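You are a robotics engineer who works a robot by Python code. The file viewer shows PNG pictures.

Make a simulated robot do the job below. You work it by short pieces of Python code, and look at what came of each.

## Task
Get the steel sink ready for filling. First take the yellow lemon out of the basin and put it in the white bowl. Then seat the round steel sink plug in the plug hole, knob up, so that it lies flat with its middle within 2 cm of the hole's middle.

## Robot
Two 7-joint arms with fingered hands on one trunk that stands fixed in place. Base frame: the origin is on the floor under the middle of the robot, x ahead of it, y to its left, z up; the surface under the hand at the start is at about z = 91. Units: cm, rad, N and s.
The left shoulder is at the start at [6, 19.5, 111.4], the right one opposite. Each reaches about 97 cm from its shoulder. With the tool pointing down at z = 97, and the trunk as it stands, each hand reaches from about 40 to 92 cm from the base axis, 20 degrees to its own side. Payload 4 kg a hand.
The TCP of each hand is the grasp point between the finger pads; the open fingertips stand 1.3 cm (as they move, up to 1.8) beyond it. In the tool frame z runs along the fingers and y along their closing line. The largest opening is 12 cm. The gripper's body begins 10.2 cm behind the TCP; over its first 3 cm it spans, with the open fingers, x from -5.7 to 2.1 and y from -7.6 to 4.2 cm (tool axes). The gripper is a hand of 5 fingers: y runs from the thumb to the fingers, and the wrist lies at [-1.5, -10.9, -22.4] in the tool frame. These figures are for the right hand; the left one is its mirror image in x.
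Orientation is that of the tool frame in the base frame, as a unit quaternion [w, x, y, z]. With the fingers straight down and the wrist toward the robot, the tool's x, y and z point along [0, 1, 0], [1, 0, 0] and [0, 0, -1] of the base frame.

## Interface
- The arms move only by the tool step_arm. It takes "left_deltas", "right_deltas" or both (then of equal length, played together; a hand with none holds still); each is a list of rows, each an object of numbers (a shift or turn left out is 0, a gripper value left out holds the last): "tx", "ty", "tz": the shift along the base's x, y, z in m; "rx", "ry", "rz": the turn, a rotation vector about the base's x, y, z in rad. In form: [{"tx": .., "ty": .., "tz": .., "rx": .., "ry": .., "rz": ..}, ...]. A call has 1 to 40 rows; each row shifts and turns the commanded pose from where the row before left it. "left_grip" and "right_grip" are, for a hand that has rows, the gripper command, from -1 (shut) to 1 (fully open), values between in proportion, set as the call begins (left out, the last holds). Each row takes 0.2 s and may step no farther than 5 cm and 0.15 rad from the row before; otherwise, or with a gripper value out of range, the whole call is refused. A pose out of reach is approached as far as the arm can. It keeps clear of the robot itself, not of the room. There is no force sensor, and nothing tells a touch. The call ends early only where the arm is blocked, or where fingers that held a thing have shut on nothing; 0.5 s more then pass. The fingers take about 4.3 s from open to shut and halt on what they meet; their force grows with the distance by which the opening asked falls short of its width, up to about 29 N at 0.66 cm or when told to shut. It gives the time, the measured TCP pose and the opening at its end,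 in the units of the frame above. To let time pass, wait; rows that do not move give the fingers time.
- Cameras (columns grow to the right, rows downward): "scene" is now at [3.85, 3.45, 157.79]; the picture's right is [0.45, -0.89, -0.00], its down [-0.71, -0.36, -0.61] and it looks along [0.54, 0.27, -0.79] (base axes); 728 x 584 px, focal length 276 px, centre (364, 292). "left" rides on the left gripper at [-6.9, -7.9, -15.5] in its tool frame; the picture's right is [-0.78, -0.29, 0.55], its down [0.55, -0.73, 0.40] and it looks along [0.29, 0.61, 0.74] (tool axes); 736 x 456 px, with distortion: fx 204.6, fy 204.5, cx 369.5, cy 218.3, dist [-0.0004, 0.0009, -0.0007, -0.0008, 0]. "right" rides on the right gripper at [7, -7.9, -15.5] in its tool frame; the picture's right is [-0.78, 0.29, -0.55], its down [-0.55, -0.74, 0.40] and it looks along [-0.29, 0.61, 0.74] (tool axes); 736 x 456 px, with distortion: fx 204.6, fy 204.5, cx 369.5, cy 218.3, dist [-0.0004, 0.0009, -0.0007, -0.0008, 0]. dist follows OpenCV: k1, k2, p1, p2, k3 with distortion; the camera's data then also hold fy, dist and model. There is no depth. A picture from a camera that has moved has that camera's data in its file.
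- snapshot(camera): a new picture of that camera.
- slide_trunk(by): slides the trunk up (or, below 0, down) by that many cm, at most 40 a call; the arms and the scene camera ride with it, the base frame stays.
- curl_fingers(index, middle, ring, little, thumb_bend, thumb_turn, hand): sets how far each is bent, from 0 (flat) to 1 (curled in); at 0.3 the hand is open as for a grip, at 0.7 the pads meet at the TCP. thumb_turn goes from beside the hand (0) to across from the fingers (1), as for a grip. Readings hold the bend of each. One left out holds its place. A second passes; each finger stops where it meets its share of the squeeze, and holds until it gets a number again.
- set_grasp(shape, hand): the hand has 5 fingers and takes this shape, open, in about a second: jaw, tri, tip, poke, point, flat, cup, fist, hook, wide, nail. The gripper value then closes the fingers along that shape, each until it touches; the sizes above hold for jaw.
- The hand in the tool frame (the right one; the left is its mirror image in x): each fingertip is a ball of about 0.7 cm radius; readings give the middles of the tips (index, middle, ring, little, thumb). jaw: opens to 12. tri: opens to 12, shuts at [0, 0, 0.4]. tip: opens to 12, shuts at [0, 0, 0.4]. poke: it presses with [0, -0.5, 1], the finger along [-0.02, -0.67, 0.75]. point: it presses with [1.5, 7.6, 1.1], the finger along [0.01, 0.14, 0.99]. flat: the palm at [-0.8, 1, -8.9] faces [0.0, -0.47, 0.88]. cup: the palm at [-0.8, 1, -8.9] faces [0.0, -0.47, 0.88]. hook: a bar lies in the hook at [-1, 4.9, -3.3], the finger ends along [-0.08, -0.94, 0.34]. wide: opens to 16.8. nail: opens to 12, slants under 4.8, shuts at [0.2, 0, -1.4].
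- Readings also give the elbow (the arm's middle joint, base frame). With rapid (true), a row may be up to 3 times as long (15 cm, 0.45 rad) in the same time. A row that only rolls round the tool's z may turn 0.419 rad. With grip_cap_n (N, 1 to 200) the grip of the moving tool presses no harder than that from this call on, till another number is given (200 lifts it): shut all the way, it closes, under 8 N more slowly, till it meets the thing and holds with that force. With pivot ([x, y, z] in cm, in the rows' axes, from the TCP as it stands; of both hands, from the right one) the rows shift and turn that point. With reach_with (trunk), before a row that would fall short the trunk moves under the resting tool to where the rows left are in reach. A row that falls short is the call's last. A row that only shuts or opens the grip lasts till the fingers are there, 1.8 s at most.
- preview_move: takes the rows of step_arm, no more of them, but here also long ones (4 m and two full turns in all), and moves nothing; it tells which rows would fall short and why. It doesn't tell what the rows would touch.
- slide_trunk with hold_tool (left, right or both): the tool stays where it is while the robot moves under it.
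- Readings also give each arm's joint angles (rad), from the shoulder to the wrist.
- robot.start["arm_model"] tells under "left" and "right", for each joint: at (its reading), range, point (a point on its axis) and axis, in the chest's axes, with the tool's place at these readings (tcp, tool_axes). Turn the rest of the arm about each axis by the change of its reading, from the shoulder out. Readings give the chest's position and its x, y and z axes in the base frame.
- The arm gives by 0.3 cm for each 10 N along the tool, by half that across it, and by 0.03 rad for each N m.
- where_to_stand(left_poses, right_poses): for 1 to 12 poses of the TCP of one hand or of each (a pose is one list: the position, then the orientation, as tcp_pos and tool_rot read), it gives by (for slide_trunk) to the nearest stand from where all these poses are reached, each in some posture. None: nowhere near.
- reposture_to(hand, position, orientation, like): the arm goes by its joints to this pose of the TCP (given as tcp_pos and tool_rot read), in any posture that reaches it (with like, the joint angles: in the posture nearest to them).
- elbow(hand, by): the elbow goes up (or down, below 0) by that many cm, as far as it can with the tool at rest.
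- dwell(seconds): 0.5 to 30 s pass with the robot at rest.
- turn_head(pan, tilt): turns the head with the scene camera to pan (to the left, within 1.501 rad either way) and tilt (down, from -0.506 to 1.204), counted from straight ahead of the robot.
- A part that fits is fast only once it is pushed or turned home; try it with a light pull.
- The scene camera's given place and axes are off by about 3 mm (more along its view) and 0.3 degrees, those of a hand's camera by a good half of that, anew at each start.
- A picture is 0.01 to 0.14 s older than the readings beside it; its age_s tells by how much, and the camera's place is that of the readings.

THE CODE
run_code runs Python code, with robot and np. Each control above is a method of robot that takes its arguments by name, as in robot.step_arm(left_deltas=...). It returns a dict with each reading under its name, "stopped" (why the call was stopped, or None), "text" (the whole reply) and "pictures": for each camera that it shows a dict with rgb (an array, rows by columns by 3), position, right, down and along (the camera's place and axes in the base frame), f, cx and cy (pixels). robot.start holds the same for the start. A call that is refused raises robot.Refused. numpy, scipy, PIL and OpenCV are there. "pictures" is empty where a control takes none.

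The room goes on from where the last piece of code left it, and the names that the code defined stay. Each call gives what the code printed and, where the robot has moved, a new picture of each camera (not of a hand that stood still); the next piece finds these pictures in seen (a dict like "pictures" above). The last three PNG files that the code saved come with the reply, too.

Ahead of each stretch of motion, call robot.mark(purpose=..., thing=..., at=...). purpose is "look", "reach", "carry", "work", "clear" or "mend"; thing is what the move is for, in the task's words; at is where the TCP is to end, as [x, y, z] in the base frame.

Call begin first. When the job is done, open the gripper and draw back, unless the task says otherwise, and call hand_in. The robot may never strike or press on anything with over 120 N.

Request:
begin()

```text
The code runs in /workdir/runs/start0.
time_s: 0.0
left_tcp_pos: [52.82, 40.78, 118.82]
left_tool_rot: [0.0, 0.707, 0.707, 0.0]
left_finger_gap: 11.97
left_shape: jaw
left_bend: [0.3, 0.3, 0.3, 0.3, 0.3, 0.97]
left_fingertips: [[-0.63, 6.73, 0.52], [1.09, 6.74, 0.47], [2.8, 6.75, -0.03], [4.31, 6.91, -1.83], [0.02, -6.73, 0.22]]
left_joint angles: [0.094, -0.075, -0.038, 1.791, -0.29, 0.747, -0.108]
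left_elbow: [7.08, 31.79, 144.9]
right_tcp_pos: [53.87, -10.25, 121.09]
right_tool_rot: [0.0, 0.707, 0.707, 0.0]
right_finger_gap: 11.95
right_shape: jaw
right_bend: [0.3, 0.3, 0.3, 0.3, 0.3, 0.97]
right_fingertips: [[0.56, 6.71, 0.42], [-1.15, 6.71, 0.56], [-2.77, 6.73, 0.06], [-4.28, 6.81, -1.82], [-0.06, -6.78, 0.2]]
right_joint angles: [-0.463, 0.044, 0.105, 1.97, -0.82, 0.867, 0.915]
right_elbow: [10.92, -29.03, 145.43]
trunk travel left (down, up): [-53.6, 5.4]
chest position: [0.16, 0.13, 111.34]
chest axes: [[1.0, -0.0004, -0.0012], [0.0004, 1.0, -0.0006], [0.0012, 0.0006, 1.0]]
head pan, tilt: [0.468, 0.916]
at 0 s; pictures: scene, right, left
```

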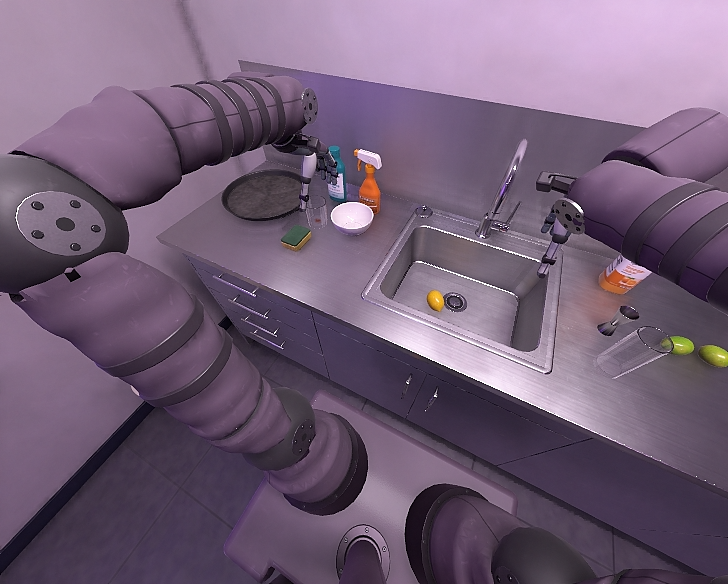

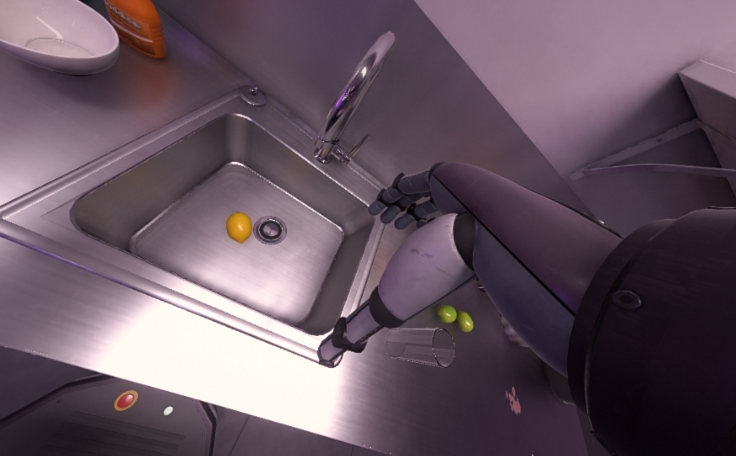

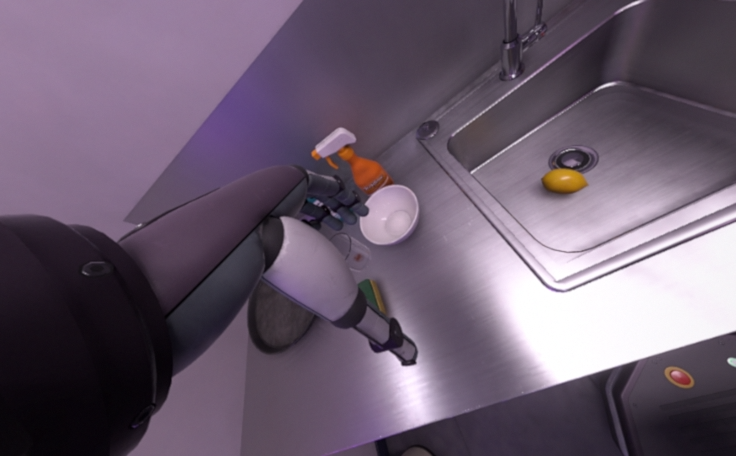

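```python
from PIL import Image
import cv2, json
S=robot.start
print(S.keys())
P=S['pictures']
for k,v in P.items():
    print(k,{a:(b if a!='rgb' else b.shape) for a,b in v.items()})
print(json.dumps(S['arm_model'],default=str))
def crop(p,box,s,name):
    im=Image.fromarray(p['rgb']).crop(box)
    im=im.resize((im.width*s,im.height*s),Image.BICUBIC); im.save(name)
crop(P['scene'],(320,120,580,380),4,'a.png')
crop(P['left'],(340,20,660,280),4,'b.png')
crop(P['right'],(180,20,420,280),4,'c.png')
```

```text
dict_keys(['stopped', 'text', 'time_s', 'left_tcp_pos', 'left_tool_rot', 'left_finger_gap', 'left_shape', 'left_bend', 'left_fingertips', 'left_joint angles', 'left_elbow', 'right_tcp_pos', 'right_tool_rot', 'right_finger_gap', 'right_shape', 'right_bend', 'right_fingertips', 'right_joint angles', 'right_elbow', 'trunk travel left (down, up)', 'chest position', 'chest axes', 'head pan, tilt', 'pictures', 'arm_model'])
scene {'position': array([  3.85,   3.45, 157.79]), 'right': array([ 4.508e-01, -8.926e-01, -1.000e-04]), 'down': array([-0.7088, -0.358 , -0.6078]), 'along': array([ 0.5425,  0.274 , -0.7941]), 'f': 275.5, 'cx': 364.0, 'cy': 292.0, 'age_s': 0.025, 'rgb': (584, 728, 3)}
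right {'position': array([ 46.04,  -3.33, 136.4 ]), 'right': array([ 0.291 , -0.7848,  0.5472]), 'down': array([-0.7352, -0.5495, -0.397 ]), 'along': array([ 0.6122, -0.2868, -0.7369]), 'f': 204.6, 'cx': 369.5, 'cy': 218.3, 'fy': 204.5, 'dist': array([-0.0004,  0.0009, -0.0007, -0.0008,  0.    ]), 'model': 'radial', 'age_s': 0.042, 'rgb': (456, 736, 3)}
left {'position': array([ 44.93,  33.97, 134.34]), 'right': array([-0.2921, -0.7857, -0.5452]), 'down': array([-0.7353,  0.549 , -0.3973]), 'along': array([ 0.6115,  0.2849, -0.7382]), 'f': 204.6, 'cx': 369.5, 'cy': 218.3, 'fy': 204.5, 'dist': array([-0.0004,  0.0009, -0.0007, -0.0008,  0.    ]), 'model': 'radial', 'age_s': 0.031, 'rgb': (456, 736, 3)}
{"left": {"at": [0.0939, -0.07453, -0.03875, 1.79001, -0.28955, 0.7463, -0.10838], "range": [[-2.25147, 2.25147], [-1.46608, 2.05949], [-2.56563, 2.56563], [0.03491, 2.56563], [-2.86234, 2.86234], [-2.00713, 2.00713], [-3.00197, 3.00197]], "point": [[5.88, 13.71, -15.57], [5.87, 19.4, 0.05], [5.07, 22.94, 9.97], [6.94, 31.76, 33.23], [18.57, 33.94, 34.68], [41.62, 42.15, 29.96], [45.84, 42.15, 24.37]], "axis": [[-0.0011, 0.3424, 0.9396], [-0.0934, 0.9354, -0.341], [0.0753, -0.3349, -0.9393], [-0.1317, 0.9303, -0.3423], [-0.9812, -0.0731, 0.179], [-0.0859, 0.9942, -0.0647], [-0.6028, -0.0001, 0.7979]], "slides": [false, false, false, false, false, false, false], "tcp": [52.5, 40.66, 7.6], "tool_axes": [[0.0004, 1.0, 0.0005], [1.0, -0.0004, 0.0012], [0.0012, 0.0005, -1.0]]}, "right": {"at": [-0.46199, 0.04416, 0.10524, 1.97013, -0.81996, 0.8683, 0.9149], "range": [[-2.25147, 2.25147], [-1.46608, 2.05949], [-2.56563, 2.56563], [0.03491, 2.56563], [-2.86234, 2.86234], [-2.00713, 2.00713], [-3.00197, 3.00197]], "point": [[5.88, -13.82, -15.58], [5.87, -19.53, 0.02], [6.27, -22.96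, 10.01], [10.39, -29.01, 33.86], [20.37, -22.53, 34.7], [42.78, -11.95, 32.15], [47.0, -11.95, 26.56]], "axis": [[0.0011, 0.3434, -0.9392], [-0.4461, 0.8407, 0.3069], [0.0383, -0.3246, 0.9451], [-0.5375, 0.7906, 0.2934], [0.7612, 0.6046, -0.2347], [-0.6321, 0.6104, -0.4774], [0.6028, 0.0002, -0.7979]], "slides": [false, false, false, false, false, false, false], "tcp": [53.67, -10.44, 9.8], "tool_axes": [[0.0004, 1.0, 0.0005], [1.0, -0.0004, 0.0012], [0.0012, 0.0006, -1.0]]}}
at 0 s; pictures: a.png, b.png, c.png
```

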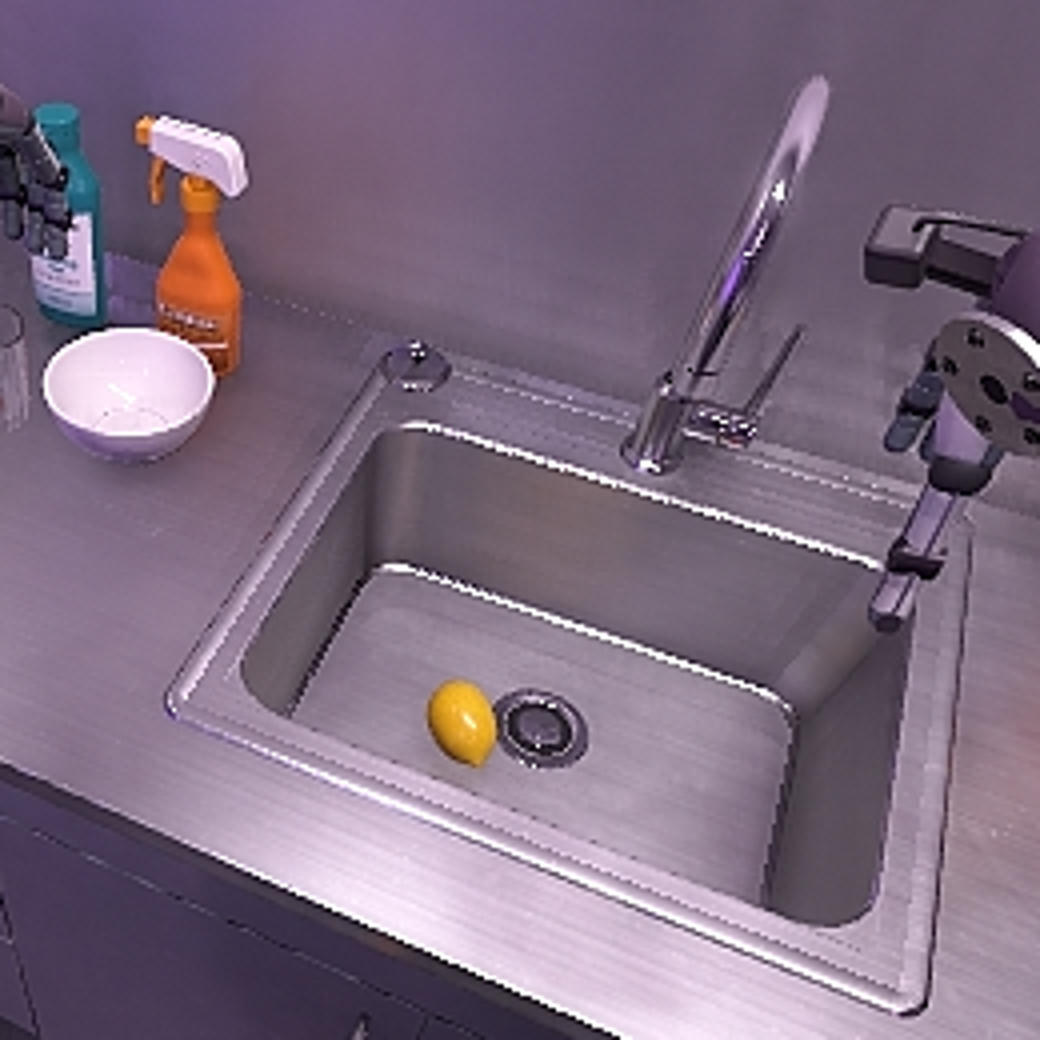

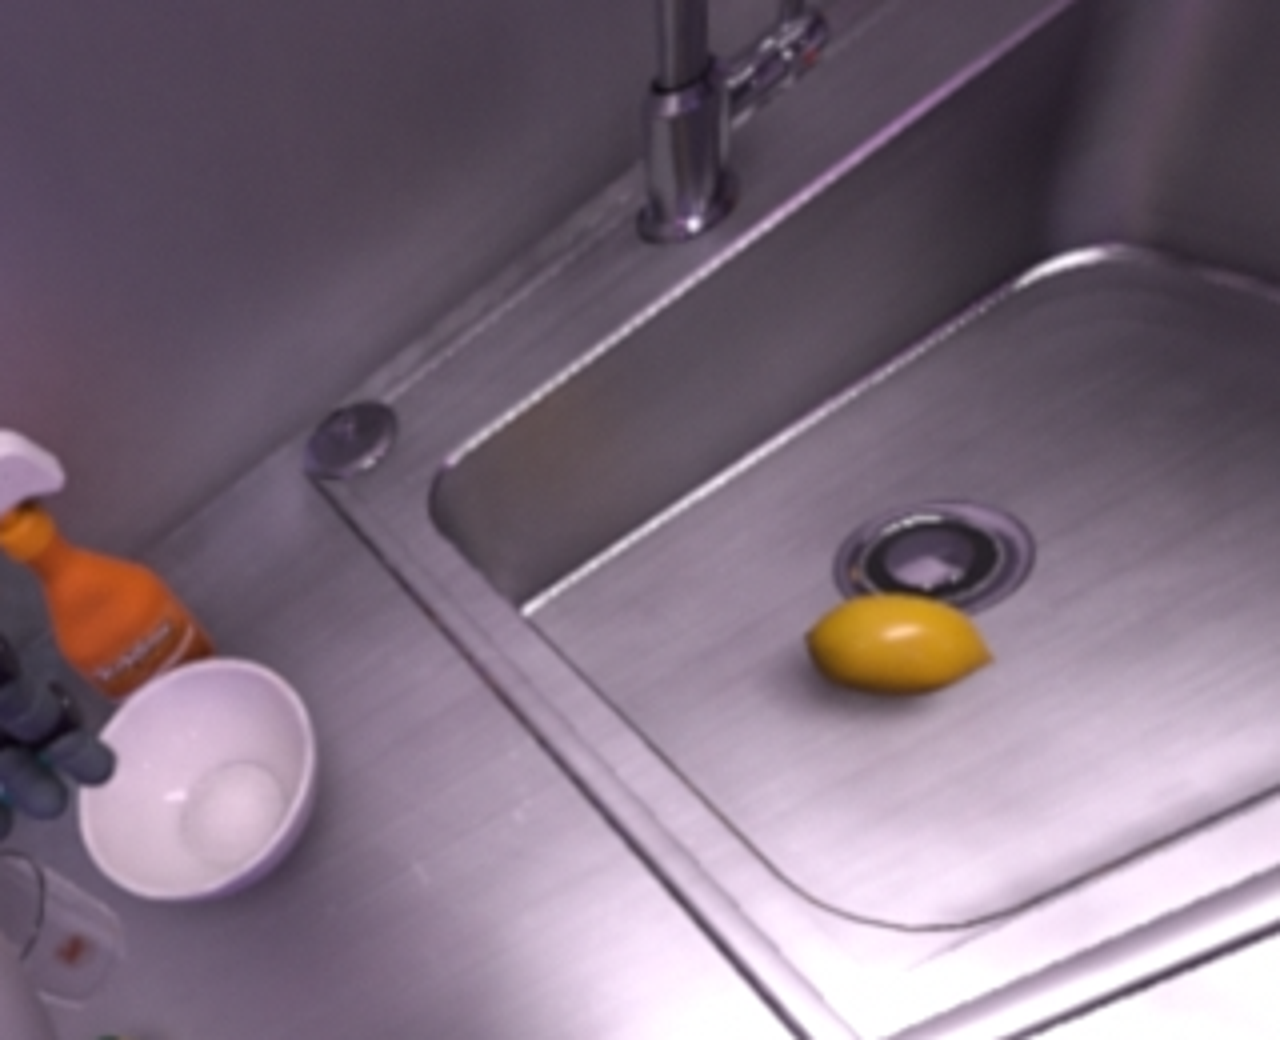

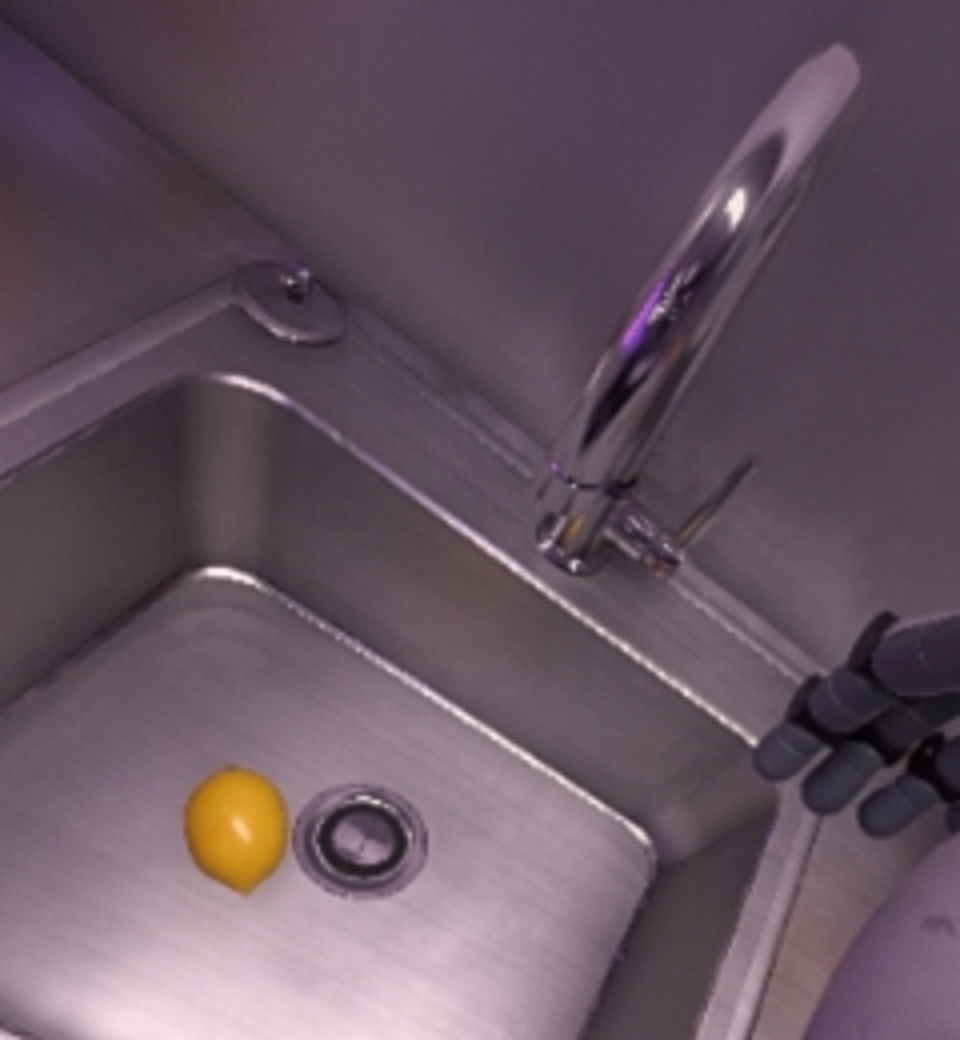

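```python
from scipy.spatial.transform import Rotation as R
np.set_printoptions(precision=2,suppress=True,linewidth=150)
def ray(p,u,v):
    x=(u-p['cx'])/p['f']; y=(v-p['cy'])/p.get('fy',p['f'])
    if 'dist' in p and p['dist'] is not None:
        K=np.array([[p['f'],0,p['cx']],[0,p.get('fy',p['f']),p['cy']],[0,0,1]])
        x,y=cv2.undistortPoints(np.array([[[u,v]]],float),K,np.array(p['dist'],float))[0,0]
    d=np.array(p['along'])+x*np.array(p['right'])+y*np.array(p['down'])
    return np.array(p['position'],float),d/np.linalg.norm(d)
def proj(p,X):
    X=np.atleast_2d(X)-p['position']
    c=np.stack([X@p['right'],X@p['down'],X@p['along']],1)
    x=c[:,0]/c[:,2]; y=c[:,1]/c[:,2]
    if 'dist' in p and p['dist'] is not None:
        k1,k2,p1,p2,k3=p['dist']; r2=x*x+y*y
        f=1+k1*r2+k2*r2*r2
        x,y=x*f+2*p1*x*y+p2*(r2+2*x*x), y*f+p1*(r2+2*y*y)+2*p2*x*y
    return np.stack([p['cx']+p['f']*x,p['cy']+p.get('fy',p['f'])*y],1)
def tri(obs):
    A=np.zeros((3,3));b=np.zeros(3)
    for p,u,v in obs:
        o,d=ray(p,u,v); M=np.eye(3)-np.outer(d,d); A+=M;b+=M@o
    X=np.linalg.solve(A,b)
    return X,[ (proj(p,X)[0]-[u,v]).round(1).tolist() for p,u,v in obs]
def onz(p,u,v,z):
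    o,d=ray(p,u,v); return o+d*(z-o[2])/d[2]
sc=lambda X,Y:(P['scene'],320+X/4-.5,120+Y/4-.5)
lf=lambda X,Y:(P['left'],340+X/4-.5,20+Y/4-.5)
rt=lambda X,Y:(P['right'],180+X/4-.5,20+Y/4-.5)
for n,o in dict(lemon=[sc(462,721),lf(897,643),rt(236,828)],tip=[sc(481,767),lf(994,659),rt(246,896)],tip2=[lf(805,640),rt(231,766)],
  hole=[sc(541,728),lf(935,560),rt(361,841)],plug=[sc(416,369),lf(353,440),rt(290,303)],knob=[sc(418,349),lf(338,433),rt(300,277)],
  tapbase=[sc(650,455),lf(686,210),rt(570,545)],bowl=[sc(129,381),lf(197,778)]).items():
    print(n,*tri(o))
for n,o in dict(a=sc(400,428),b=sc(243,680),c=sc(850,925),d=sc(880,568),e=sc(170,705),f=sc(915,1010),g=sc(500,797),h=sc(640,493),i=sc(305,550),j=sc(895,750),k=sc(300,315),l=sc(300,900)).items():
    print(n,onz(*o,91.5))
for o in [sc(44,381),sc(215,381),sc(129,329),sc(129,434),lf(80,810),lf(316,750),lf(235,659),lf(170,898)]:
    print(onz(*o,98))
crop(P['scene'],(400,190,450,235),20,'a.png')
crop(P['left'],(405,108,455,153),20,'b.png')
crop(P['right'],(228,72,278,117),20,'c.png')
```

```text
lemon [67.36  6.88 77.35] [[-0.0, -0.4], [0.4, 0.8], [0.6, -0.0]]
tip [64.33  3.92 75.9 ] [[-0.2, -0.3], [0.6, 0.7], [0.8, -0.1]]
tip2 [70.63  9.74 77.55] [[-0.2, -0.1], [-0.1, 0.1]]
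hole [72.01  0.36 74.51] [[-0.5, -0.3], [0.4, 0.3], [0.8, 0.2]]
plug [94.64 23.51 91.84] [[-0.3, -0.6], [0.4, 0.4], [0.5, 0.6]]
knob [95.97 24.   92.75] [[-0.4, 0.2], [-0.5, -1.2], [-0.2, 1.1]]
tapbase [92.97  0.38 91.23] [[-0.2, -0.6], [0.5, 1.0], [0.6, 0.1]]
bowl [72.93 43.21 97.97] [[-0.2, 0.1], [0.0, -0.4]]
a [85.67 21.75 91.5 ]
b [52.23 22.33 91.5 ]
c [ 51.66 -21.43  91.5 ]
d [ 86.67 -19.8   91.5 ]
e [47.6  26.22 91.5 ]
f [ 47.43 -25.71  91.5 ]
g [50.89  1.77 91.5 ]
h [86.84 -0.05 91.5 ]
i [67.14 23.48 91.5 ]
j [ 67.73 -22.69  91.5 ]
k [97.94 36.97 91.5 ]
l [37.17 11.24 91.5 ]
[69.66 49.75 98.  ]
[76.36 36.47 98.  ]
[79.68 46.76 98.  ]
[66.77 39.79 98.  ]
[75.9  50.82 98.  ]
[69.91 36.82 98.  ]
[78.56 38.   98.  ]
[67.1 47.5 98. ]
at 0 s; pictures: a.png, b.png, c.png
```

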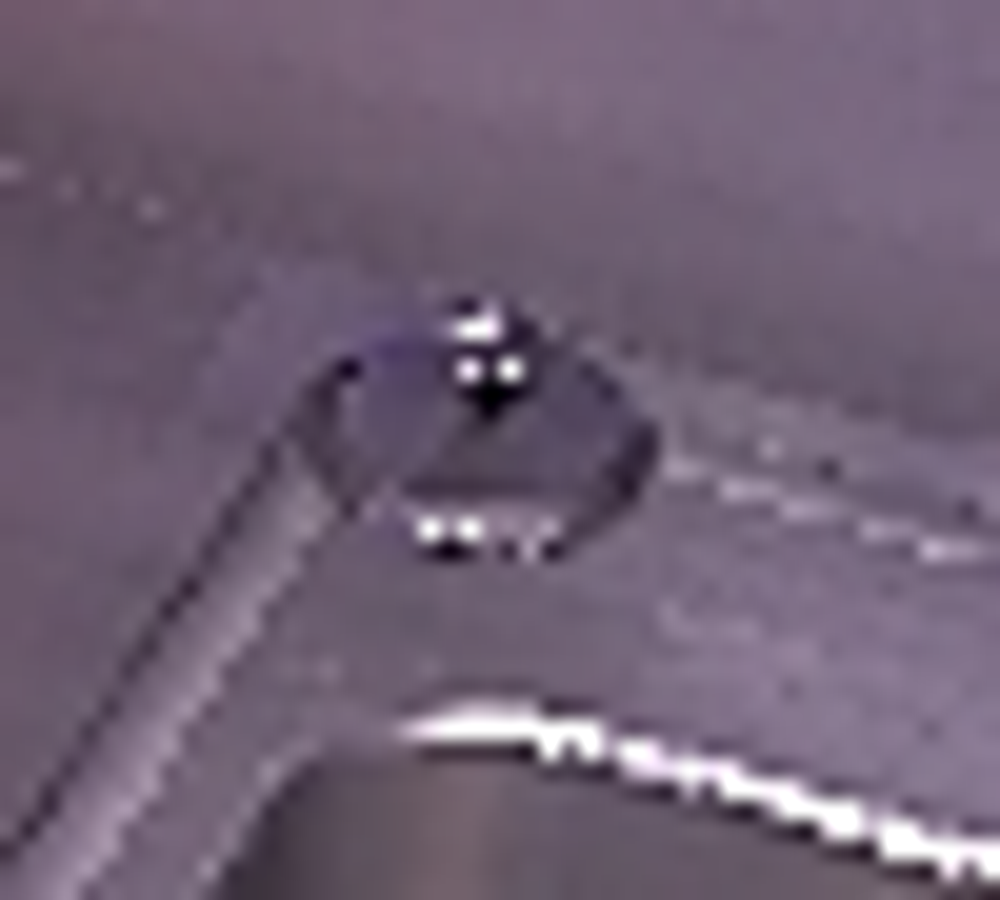

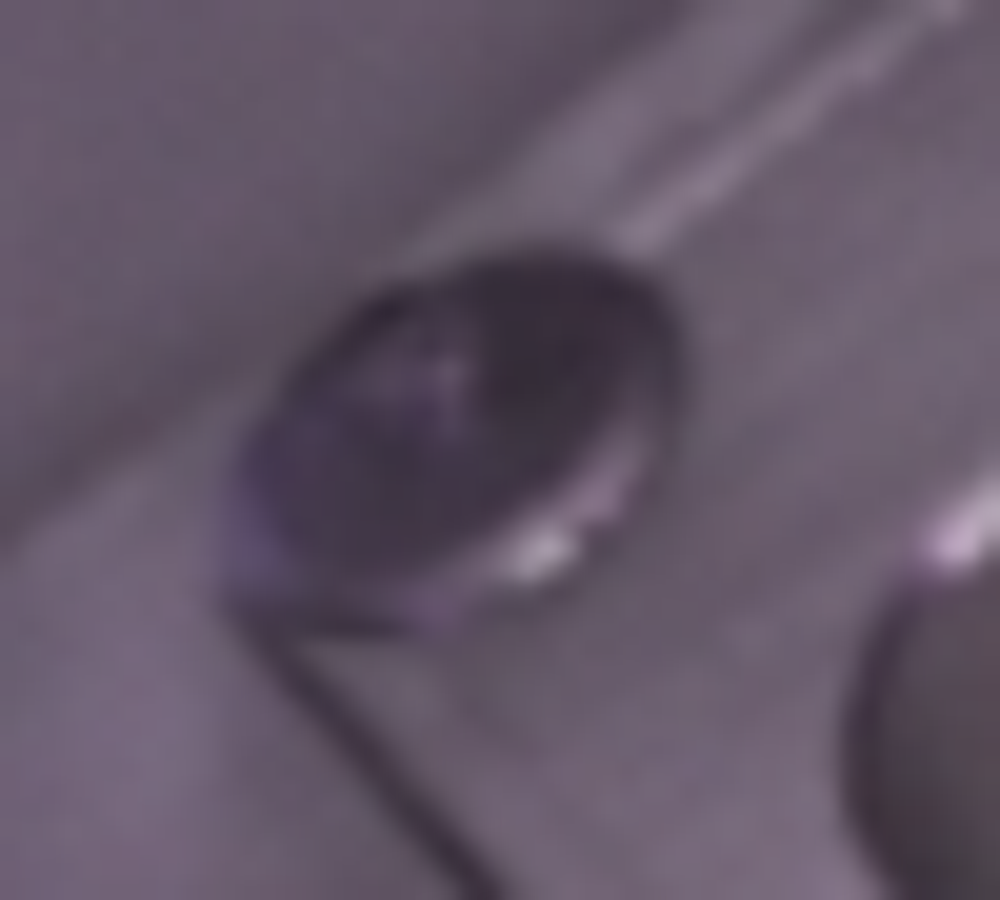

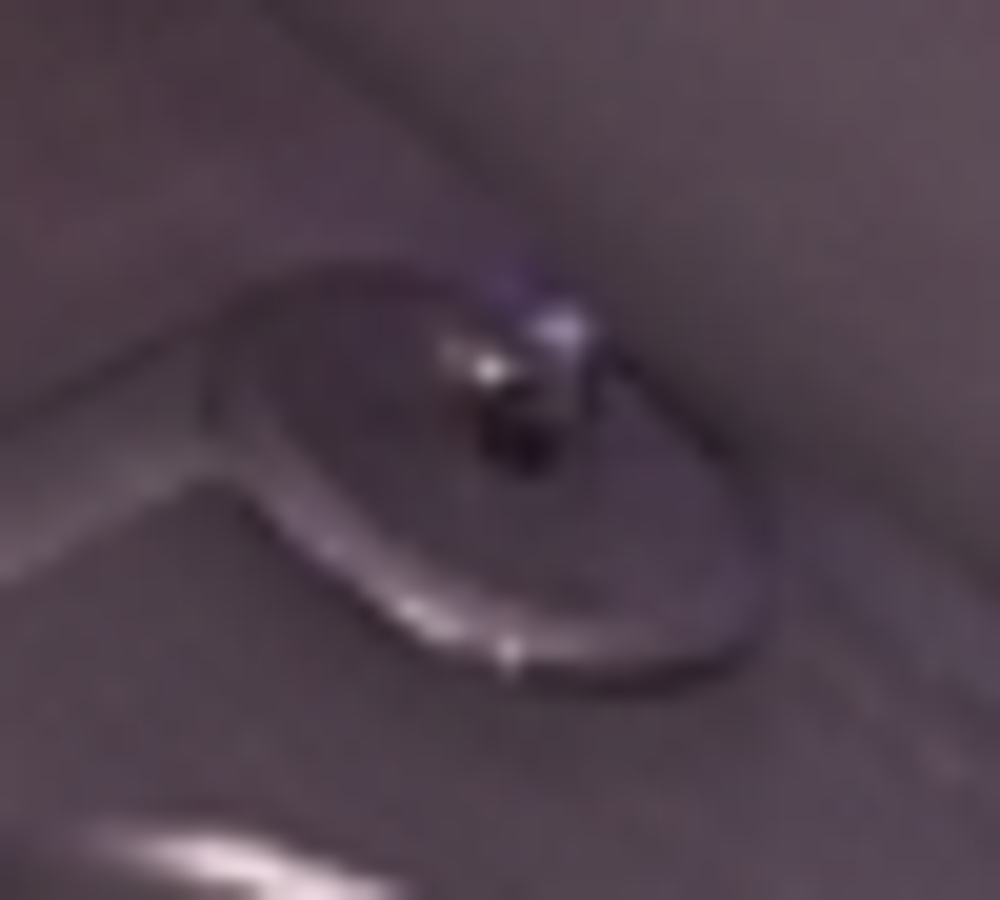

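```python
for z in (90.5,91):
  print(z)
  for o in [lf(140,555),lf(305,430),lf(500,278),lf(640,167),rt(0,15),rt(150,132),rt(270,232),sc(300,308)]:
    print(onz(*o,z))
print('corner FL',tri([sc(168,708),(P['left'],558,291),]))  if 0 else None
print(tri([sc(168,708),(P['left'],558,291)]))
print('top',tri([sc(820,76),rt(843,46)]))
for X in ([75,0.4,110],[75,0.4,115],[72,0.4,105],[93,0.4,105],[93,0.4,99],[84,.4,125]):
    print(X,[proj(P[k],X)[0] for k in ('scene','left','right')])
def crop(p,box,s,name,g=1.0):
    a=p['rgb']
    if g!=1: a=(255*(a/255.)**g).astype(np.uint8)
    im=Image.fromarray(a).crop(box)
    im=im.resize((im.width*s,im.height*s),Image.BICUBIC); im.save(name); return im
crop(P['scene'],(460,130,550,245),9,'a.png',.8)
crop(P['left'],(470,0,736,100),4,'b.png',.7)
crop(P['right'],(300,20,410,170),7,'c.png',.7)
```

```text
90.5
[101.56  41.19  90.5 ]
[100.89  25.14  90.5 ]
[100.59   8.69  90.5 ]
[100.54  -1.75  90.5 ]
[101.23  47.49  90.5 ]
[101.28  37.93  90.5 ]
[100.78  29.09  90.5 ]
[100.51  37.97  90.5 ]
91
[100.91  41.1   91.  ]
[100.26  25.24  91.  ]
[99.95  8.98 91.  ]
[99.91 -1.34 91.  ]
[100.63  46.94  91.  ]
[100.68  37.48  91.  ]
[100.18  28.74  91.  ]
[99.8  37.71 91.  ]
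(array([47.42, 26.33, 91.26]), [[-0.1, 0.0], [0.0, -0.2]])
top (array([ 83.63,   0.45, 127.4 ]), [[-0.6, 0.4], [1.0, -0.2]])
[75, 0.4, 110] [array([490.63, 218.16]), array([605.95, -18.9 ]), array([318.74, 145.39])]
[75, 0.4, 115] [array([497.64, 202.4 ]), array([620.55, -75.89]), array([330.24, 124.57])]
[72, 0.4, 105] [array([482.06, 238.61]), array([616.07,  26.91]), array([301.75, 171.54])]
[93, 0.4, 105] [array([496.18, 199.56]), array([509.21,  10.12]), array([343.49, 121.17])]
[93, 0.4, 99] [array([489.5, 214.9]), array([510.25,  40.99]), array([333.41, 137.78])]
[84, 0.4, 125] [array([519.86, 148.45]), array([ 566.39, -210.55]), array([381.99,  47.86])]
at 0 s; pictures: a.png, b.png, c.png
```

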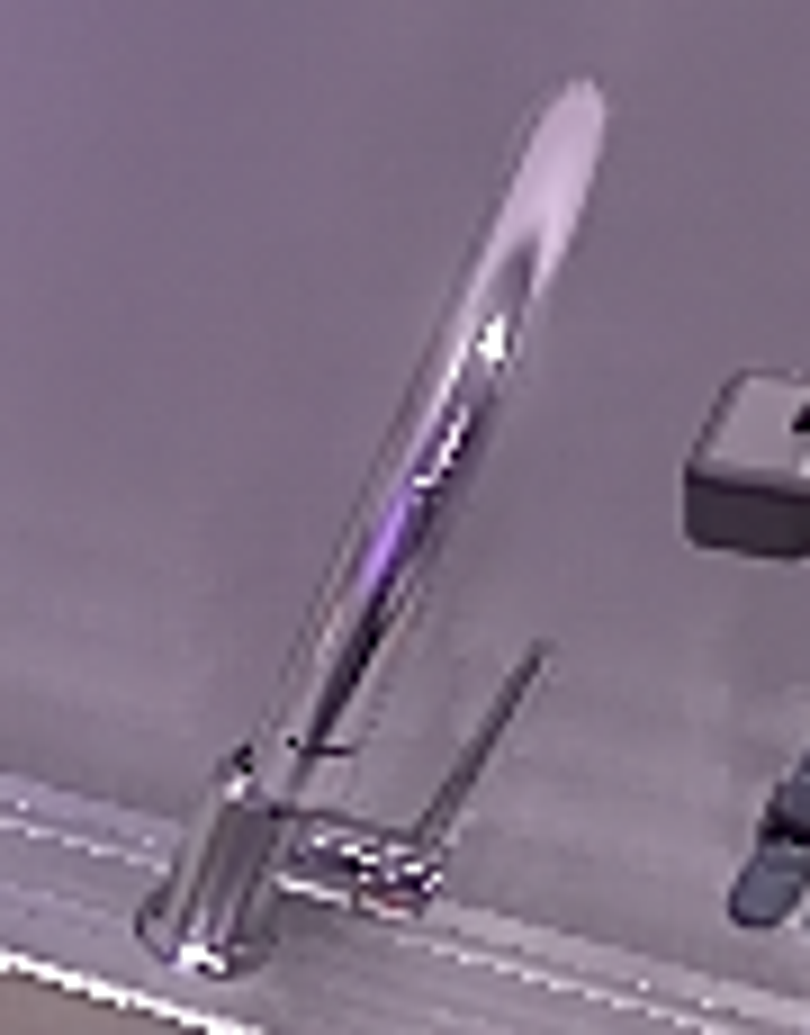

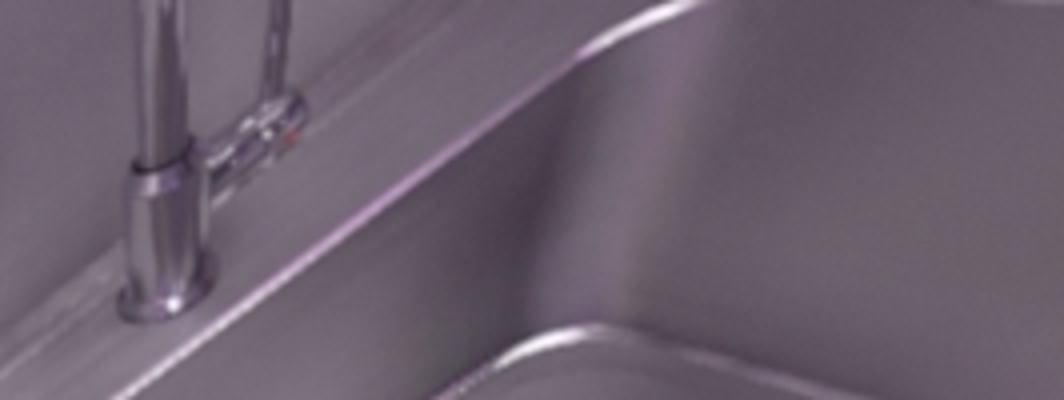

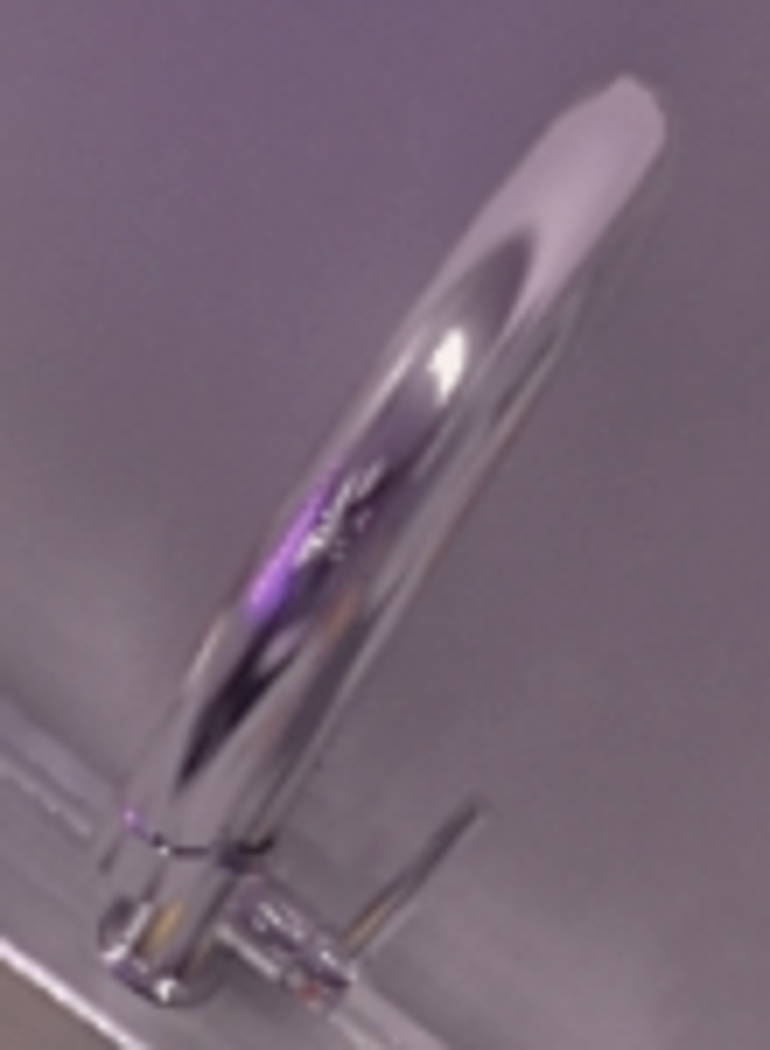

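```python
print('spout',tri([(P['scene'],494,212.3),(P['right'],326.6,141)]))
print('spray collar',tri([sc(200,195),lf(28,533)]))
print('spray nozzle',tri([sc(145,130),(P['left'],316,154)]))
print('spray head back',tri([sc(240,180),lf(55,475)]))
print('glass base',tri([(P['scene'],319,223),lf(85,960)]))
print('glass top',tri([(P['scene'],315,202),(P['left'],341,245)]))
# lemon silhouette fit
def mask_lemon(p,box):
    a=p['rgb'].astype(float); m=((a[...,0]-a[...,2])>45)&(a[...,1]>a[...,2]+15)
    mm=np.zeros_like(m); x0,y0,x1,y1=box; mm[y0:y1,x0:x1]=m[y0:y1,x0:x1]
    c,_=cv2.findContours(mm.astype(np.uint8),cv2.RETR_EXTERNAL,cv2.CHAIN_APPROX_NONE)
    c=max(c,key=len); return cv2.fitEllipse(c)
for k,b in dict(scene=(420,285,450,315),left=(535,160,595,200),right=(220,205,258,250)).items():
    e=mask_lemon(P[k],b); print(k,e, (np.array([67.4,6.9,77.3])-P[k]['position'])@P[k]['along']/P[k]['f'])
AM=S['arm_model']['left']
def fk(q,chest):
    pts=np.array(AM['point']);ax=np.array(AM['axis']);Rm=np.eye(3);t=np.zeros(3);out=[];axs=[]
    for i in range(7):
        p=Rm@pts[i]+t; a=Rm@ax[i]; a/=np.linalg.norm(a); out.append(p+chest); axs.append(a)
        Ri=R.from_rotvec(a*(q[i]-AM['at'][i])).as_matrix()
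        Rm=Ri@Rm; t=Ri@(t-p)+p
    return Rm@np.array(AM['tcp'])+t+chest, Rm@np.array(AM['tool_axes']).T, np.array(out), np.array(axs)
def q2R(q): return R.from_quat([q[1],q[2],q[3],q[0]])
def R2q(r): x=r.as_quat(); return [float(x[3]),float(x[0]),float(x[1]),float(x[2])]
R0=R.from_matrix(np.array([[0,1,0],[1,0,0],[0,0,-1.]]).T)
def ori(yaw,lean=0,roll=0):
    return R.from_euler('z',yaw,degrees=True)*R.from_euler('y',-lean,degrees=True)*R.from_euler('x',roll,degrees=True)*R0
def row(dp,dr):
    return dict(tx=float(dp[0]/100),ty=float(dp[1]/100),tz=float(dp[2]/100),rx=float(dr[0]),ry=float(dr[1]),rz=float(dr[2]))
def longrows(p,r,wps):
    rows=[]
    for p2,r2 in wps:
        rows.append(row(np.array(p2)-p,(r2*r.inv()).as_rotvec())); p=np.array(p2,float); r=r2
    return rows
cur=S
p0=np.array(S['left_tcp_pos']); r0=q2R(S['left_tool_rot'])
wps=[([63,15,101],ori(-40)),([67,7,86],ori(-47)),([67,6.6,77.2],ori(-47)),([67,12,100],ori(-40)),([73,43,106],ori(-10)),([73,43,95],ori(-10))]
print(robot.preview_move(left_deltas=longrows(p0,r0,wps))['text'])
for yaw,lean in [(0,0),(0,10),(0,15),(0,20),(-20,10),(-20,15),(-40,15),(20,10),(20,15)]:
    print(yaw,lean,robot.preview_move(left_deltas=longrows(p0,r0,[([85,25,105],ori(yaw,lean)),([94.6,23.5,93.5],ori(yaw,lean))]))['text'])
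```

```text
spout (array([ 76.53,  -0.03, 110.8 ]), [[0.4, 0.8], [-0.3, -1.4]])
spray collar (array([ 87.43,  43.5 , 107.76]), [[0.0, -0.1], [0.1, 0.1]])
spray nozzle (array([ 86.71,  48.41, 112.75]), [[0.0, -0.5], [0.6, 0.5]])
spray head back (array([ 88.16,  40.16, 109.29]), [[-0.2, 0.7], [-0.6, -0.8]])
glass base (array([71.24, 57.12, 90.71]), [[-1.2, -0.1], [1.0, -1.4]])
glass top (array([71.9 , 56.97, 99.51]), [[0.9, -0.0], [-0.7, 1.1]])
scene ((435.3889465332031, 300.03466796875), (15.732664108276367, 21.90268898010254), 156.813720703125) 0.3605745335753176
left ((564.052490234375, 180.2086944580078), (24.213327407836914, 43.63507080078125), 92.61177825927734) 0.23526436950146631
right ((238.88404846191406, 226.705810546875), (25.677650451660156, 30.567777633666992), 171.2419891357422) 0.26243117302052793
every row is in reach
left fingertips at the last pose, as now bent (base frame): [[79.3, 41.2, 94.6], [79.6, 42.9, 94.6], [80.0, 44.5, 95.1], [80.4, 46.0, 96.9], [66.2, 44.1, 94.9]]
0 0 left hand would fall short: row 2 (row 2: the arm is stretched; short by 10.3 cm and 0.0 rad; no clear posture reaches the last pose from here; with reach_with the robot looks for a place from which the rows are in reach)
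left fingertips at the last pose, as now bent (base frame): [[101.1, 22.8, 93.1], [101.1, 24.5, 93.1], [101.2, 26.2, 93.6], [101.3, 27.7, 95.4], [87.7, 23.4, 93.4]]
0 10 left hand would fall short: row 2 (row 2: the arm is stretched; short by 3.4 cm and 0.0 rad; no clear posture reaches the last pose from here; it does with the tool turned by [0.0, -0.524, 0.0] rad about the base axes; with reach_with the robot looks for a place from which the rows are in reach)
left fingertips at the last pose, as now bent (base frame): [[101.1, 22.8, 94.3], [101.1, 24.5, 94.3], [101.1, 26.2, 94.8], [100.9, 27.7, 96.6], [87.9, 23.4, 92.2]]
0 15 every row is in reach
left fingertips at the last pose, as now bent (base frame): [[101.0, 22.8, 94.8], [101.0, 24.5, 94.8], [101.0, 26.2, 95.3], [100.6, 27.7, 97.1], [88.0, 23.4, 91.7]]
0 20 every row is in reach
left fingertips at the last pose, as now bent (base frame): [[100.9, 22.8, 95.4], [100.9, 24.5, 95.4], [100.8, 26.2, 95.9], [100.3, 27.7, 97.6], [88.2, 23.4, 91.1]]
-20 10 left hand would fall short: row 2 (row 2: the arm is stretched; short by 7.2 cm and 0.0 rad; no clear posture reaches the last pose from here; with reach_with the robot looks for a place from which the rows are in reach)
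left fingertips at the last pose, as now bent (base frame): [[100.5, 20.6, 94.3], [101.1, 22.2, 94.3], [101.7, 23.8, 94.8], [102.0, 25.3, 96.6], [88.3, 25.7, 92.2]]
-20 15 left hand would fall short: row 2 (row 2: the arm is stretched; short by 4.4 cm and 0.0 rad; no clear posture reaches the last pose from here; it does with the tool turned by [0.209, -0.471, 0.087] rad about the base axes; with reach_with the robot looks for a place from which the rows are in reach)
left fingertips at the last pose, as now bent (base frame): [[100.4, 20.6, 94.8], [101.0, 22.2, 94.8], [101.6, 23.8, 95.3], [101.7, 25.4, 97.1], [88.4, 25.6, 91.7]]
-40 15 left hand would fall short: row 2 (row 2: the arm is stretched; short by 11.8 cm and 0.0 rad; no clear posture reaches the last pose from here; with reach_with the robot looks for a place from which the rows are in reach)
left fingertips at the last pose, as now bent (base frame): [[99.1, 18.7, 94.8], [100.2, 20.0, 94.8], [101.3, 21.4, 95.3], [101.9, 22.7, 97.1], [89.5, 27.6, 91.7]]
20 10 left hand would fall short: row 2 (row 2: the arm is stretched; short by 2.9 cm and 0.0 rad; no clear posture reaches the last pose from here; it does with the tool turned by [0.175, -0.489, 0.0] rad about the base axes; with reach_with the robot looks for a place from which the rows are in reach)
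left fingertips at the last pose, as now bent (base frame): [[100.9, 25.2, 94.3], [100.3, 26.8, 94.3], [99.8, 28.4, 94.8], [99.1, 29.7, 96.6], [88.3, 21.2, 92.2]]
20 15 left hand would fall short: row 2 (row 2: the arm is stretched; short by 0.6 cm and 0.0 rad; no clear posture reaches the last pose from here; it does with the tool turned by [0.175, -0.489, 0.0] rad about the base axes; with reach_with the robot looks for a place from which the rows are in reach)
left fingertips at the last pose, as now bent (base frame): [[100.8, 25.1, 94.8], [100.3, 26.7, 94.8], [99.6, 28.3, 95.3], [98.8, 29.6, 97.1], [88.4, 21.3, 91.7]]
at 0 s; pictures: scene
```

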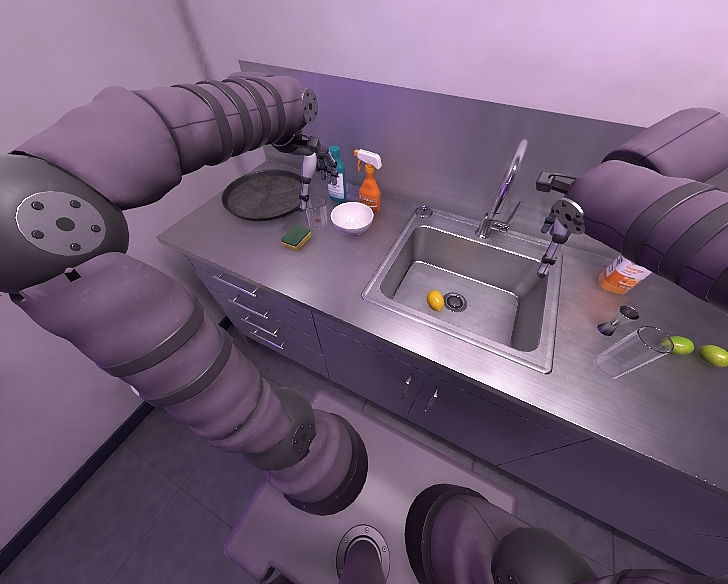

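```python
from scipy.interpolate import PchipInterpolator
def plan(wps,step=4.0,rstep=0.11,start=None,nmin=2):
    p,r=start if start else (np.array(cur['left_tcp_pos'],float),q2R(cur['left_tool_rot']))
    ps=np.array([p]+[np.array(w[0],float) for w in wps]); rv=np.array([np.zeros(3)]+[(w[1]*r.inv()).as_rotvec() for w in wps])
    d=np.maximum(np.linalg.norm(np.diff(ps,axis=0),axis=1)/step,np.linalg.norm(np.diff(rv,axis=0),axis=1)/rstep)+1e-6
    s=np.r_[0,np.cumsum(d)]
    f=PchipInterpolator(s,np.c_[ps,rv]); ss=np.linspace(0,s[-1],600); F=f(ss)
    dd=np.maximum(np.linalg.norm(np.diff(F[:,:3],axis=0),axis=1)/step,np.linalg.norm(np.diff(F[:,3:],axis=0),axis=1)/rstep)+1e-9
    L=np.r_[0,np.cumsum(dd)]
    n=nmin
    while True:
        i=np.arange(n); w=np.minimum(1,np.minimum((i+1)/2.5,(n-i)/3.0))
        if w.sum()>=L[-1]: break
        n+=1
    u=np.r_[0,np.cumsum(w)]/w.sum()*L[-1]
    G=f(np.interp(u,L,ss))
    poses=[(g[:3],R.from_rotvec(g[3:])*r) for g in G]
    return longrows(p,r,poses[1:]),poses
def show(c):
    print({k:c[k] for k in ('stopped','time_s','left_tcp_pos','left_tool_rot','left_finger_gap','left_bend','left_fingertips','left_joint angles','left_elbow','chest position')})
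def go(wps,grip=None,step=4.0,rstep=0.11,start=None,**kw):
    global cur,last
    rows,poses=plan(wps,step,rstep,start)
    if grip is not None: kw['left_grip']=grip
    cur=robot.step_arm(left_deltas=rows,**kw); last=poses[-1]; print(len(rows),'rows'); show(cur); return cur
rL=ori(-47)
lem=np.array([67.4,6.9,77.4]); g=lem-rL.apply([0.4,0,0])
robot.mark(purpose='reach',thing='yellow lemon',at=[float(g[0]),float(g[1]),77.2])
go([([63,16,103],ori(-36)),([g[0],g[1],87],rL)],grip=0.6)
```

```text
15 rows
{'stopped': None, 'time_s': 4.3, 'left_tcp_pos': [66.93, 6.41, 86.97], 'left_tool_rot': [-0.001, 0.93, 0.367, -0.002], 'left_finger_gap': 9.42, 'left_bend': [0.38, 0.38, 0.38, 0.38, 0.39, 0.99], 'left_fingertips': [[-0.59, 5.5, 0.52], [1.05, 5.53, 0.53], [2.69, 5.56, -0.03], [4.27, 5.86, -1.56], [0.01, -5.53, 0.52]], 'left_joint angles': [-0.031, 0.808, 0.194, 1.663, -0.239, 0.246, -0.539], 'left_elbow': [34.12, 25.46, 132.34], 'chest position': [0.16, -0.11, 111.43]}
at 4 s; pictures: scene, left
```

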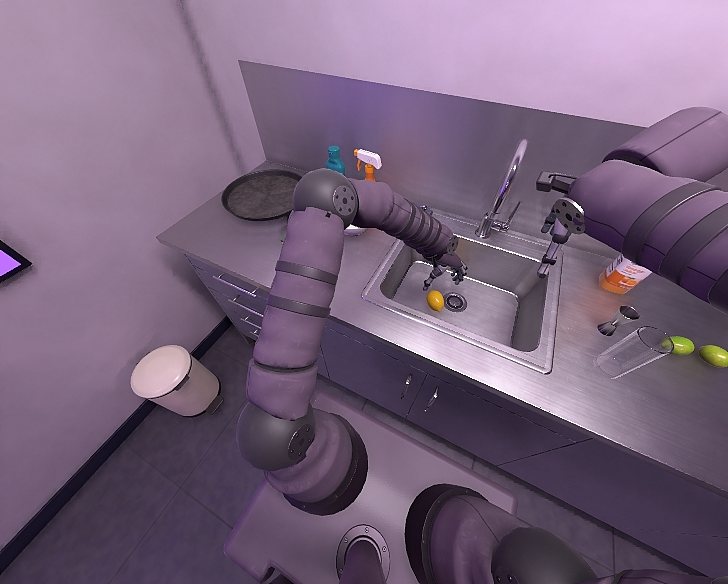

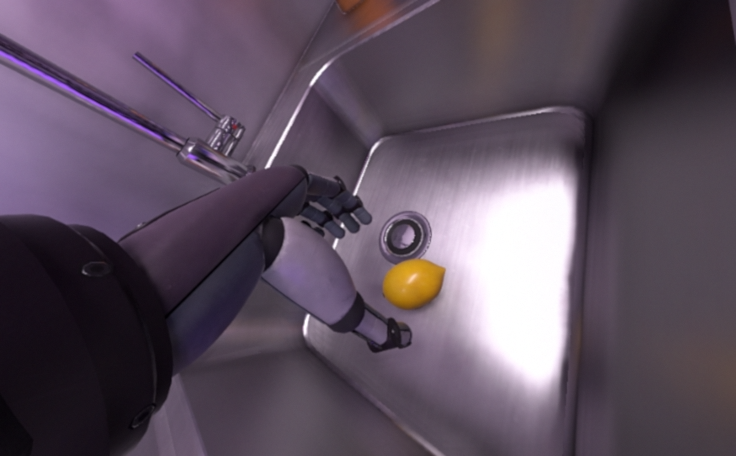

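```python
P1=dict(seen)
e=mask_lemon(P1['left'],(375,250,455,320)); print(e)
print(tri([(P1['left'],*e[0]),(P['left'],564.05,180.2),(P['right'],238.9,226.7),(P['scene'],435.4,300.0)]))
print(proj(P1['left'],lem),proj(P1['left'],[72,0.36,74.5]))
from PIL import ImageDraw
def circ(c,r,n=60,N=None):
    t=np.linspace(0,2*np.pi,n); X=np.c_[r*np.cos(t),r*np.sin(t),0*t]
    if N is not None: X=N.apply(X)
    return X+c
def overlay(p,box,s,name,curves,g=0.8):
    im=crop(p,box,s,name,g); d=ImageDraw.Draw(im)
    for X,col in curves:
        uv=(proj(p,X)+.5-box[:2])*s
        for a in uv: d.ellipse([a[0]-1.5,a[1]-1.5,a[0]+1.5,a[1]+1.5],fill=col)
    im.save(name)
H=np.array([72,0.36,74.5])
overlay(P1['left'],(350,195,470,325),8,'a.png',[(circ(H,4.3),'lime'),(circ(H,3),'red'),(H,'red'),(lem,'blue')])
```

```text
((412.5441589355469, 282.7806091308594), (47.07240676879883, 62.92677688598633), 69.30668640136719)
(array([67.45,  6.73, 77.22]), [[0.8, 1.2], [0.4, 0.5], [1.0, 0.0], [0.0, -0.5]])
[[412.83 285.25]] [[404.71 237.86]]
at 4 s; pictures: a.png
```

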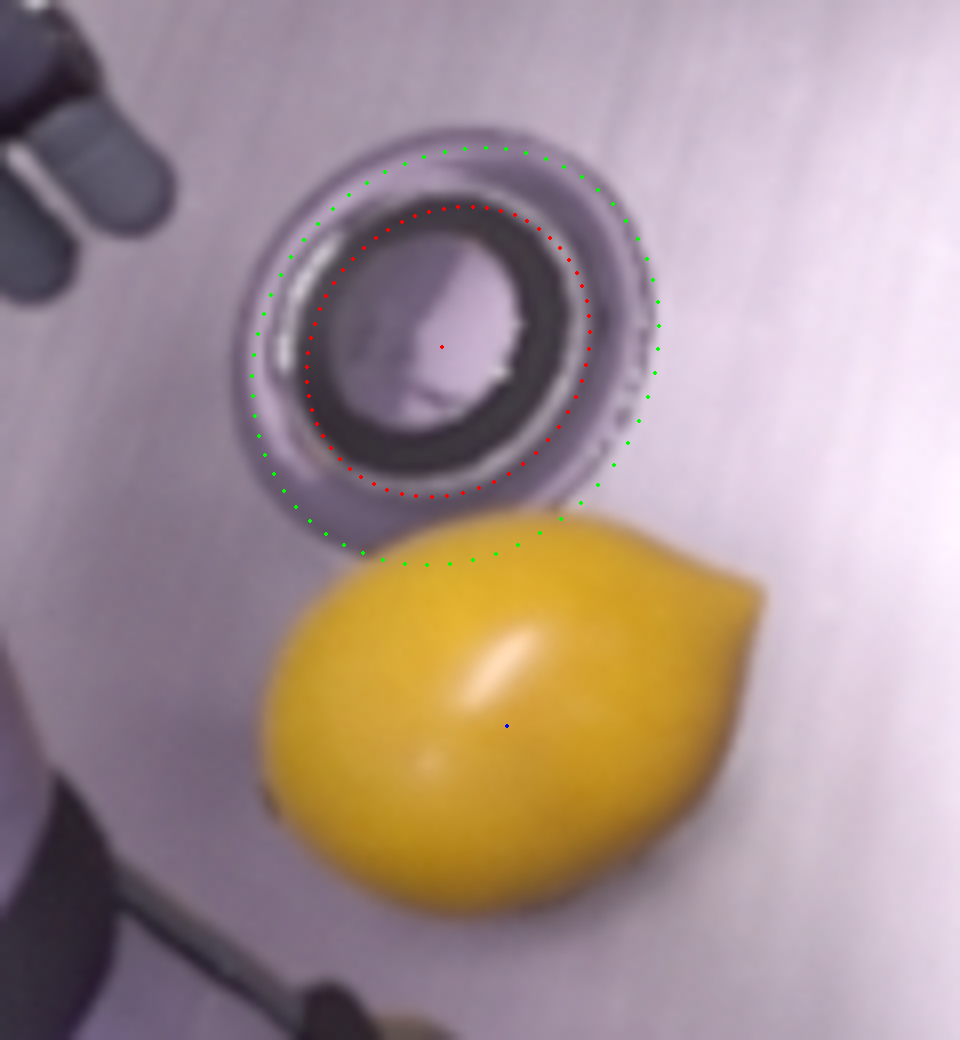

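```python
lem=np.array([67.55,6.8,77.3]); g=lem-rL.apply([0.3,0,0])
robot.mark(purpose='reach',thing='yellow lemon',at=[float(g[0]),float(g[1]),77.3])
go([([g[0],g[1],77.3],rL)],step=3.5,start=last)
cur=robot.step_arm(left_deltas=[{}],left_grip=-1,grip_cap_n=12); show(cur)
```

```text
5 rows
{'stopped': None, 'time_s': 5.8, 'left_tcp_pos': [67.2, 6.59, 77.52], 'left_tool_rot': [-0.002, 0.93, 0.367, -0.002], 'left_finger_gap': 9.42, 'left_bend': [0.38, 0.38, 0.38, 0.38, 0.39, 0.99], 'left_fingertips': [[-0.59, 5.5, 0.52], [1.05, 5.53, 0.53], [2.69, 5.56, -0.03], [4.27, 5.86, -1.56], [0.01, -5.53, 0.52]], 'left_joint angles': [0.021, 0.998, 0.182, 1.606, -0.274, 0.119, -0.585], 'left_elbow': [37.58, 24.99, 126.39], 'chest position': [0.17, -0.1, 111.43]}
{'stopped': None, 'time_s': 8.8, 'left_tcp_pos': [67.22, 6.56, 77.7], 'left_tool_rot': [-0.001, 0.93, 0.367, -0.002], 'left_finger_gap': 4.01, 'left_bend': [0.59, 0.58, 0.61, 0.64, 0.53, 1.0], 'left_fingertips': [[-0.62, 2.29, 0.51], [1.05, 2.45, 0.51], [2.78, 2.11, -0.01], [4.24, 1.86, -1.57], [-0.07, -3.63, 0.4]], 'left_joint angles': [0.021, 0.997, 0.182, 1.606, -0.274, 0.12, -0.585], 'left_elbow': [37.83, 24.94, 126.71], 'chest position': [0.17, -0.11, 111.43]}
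at 9 s; pictures: scene, left
```

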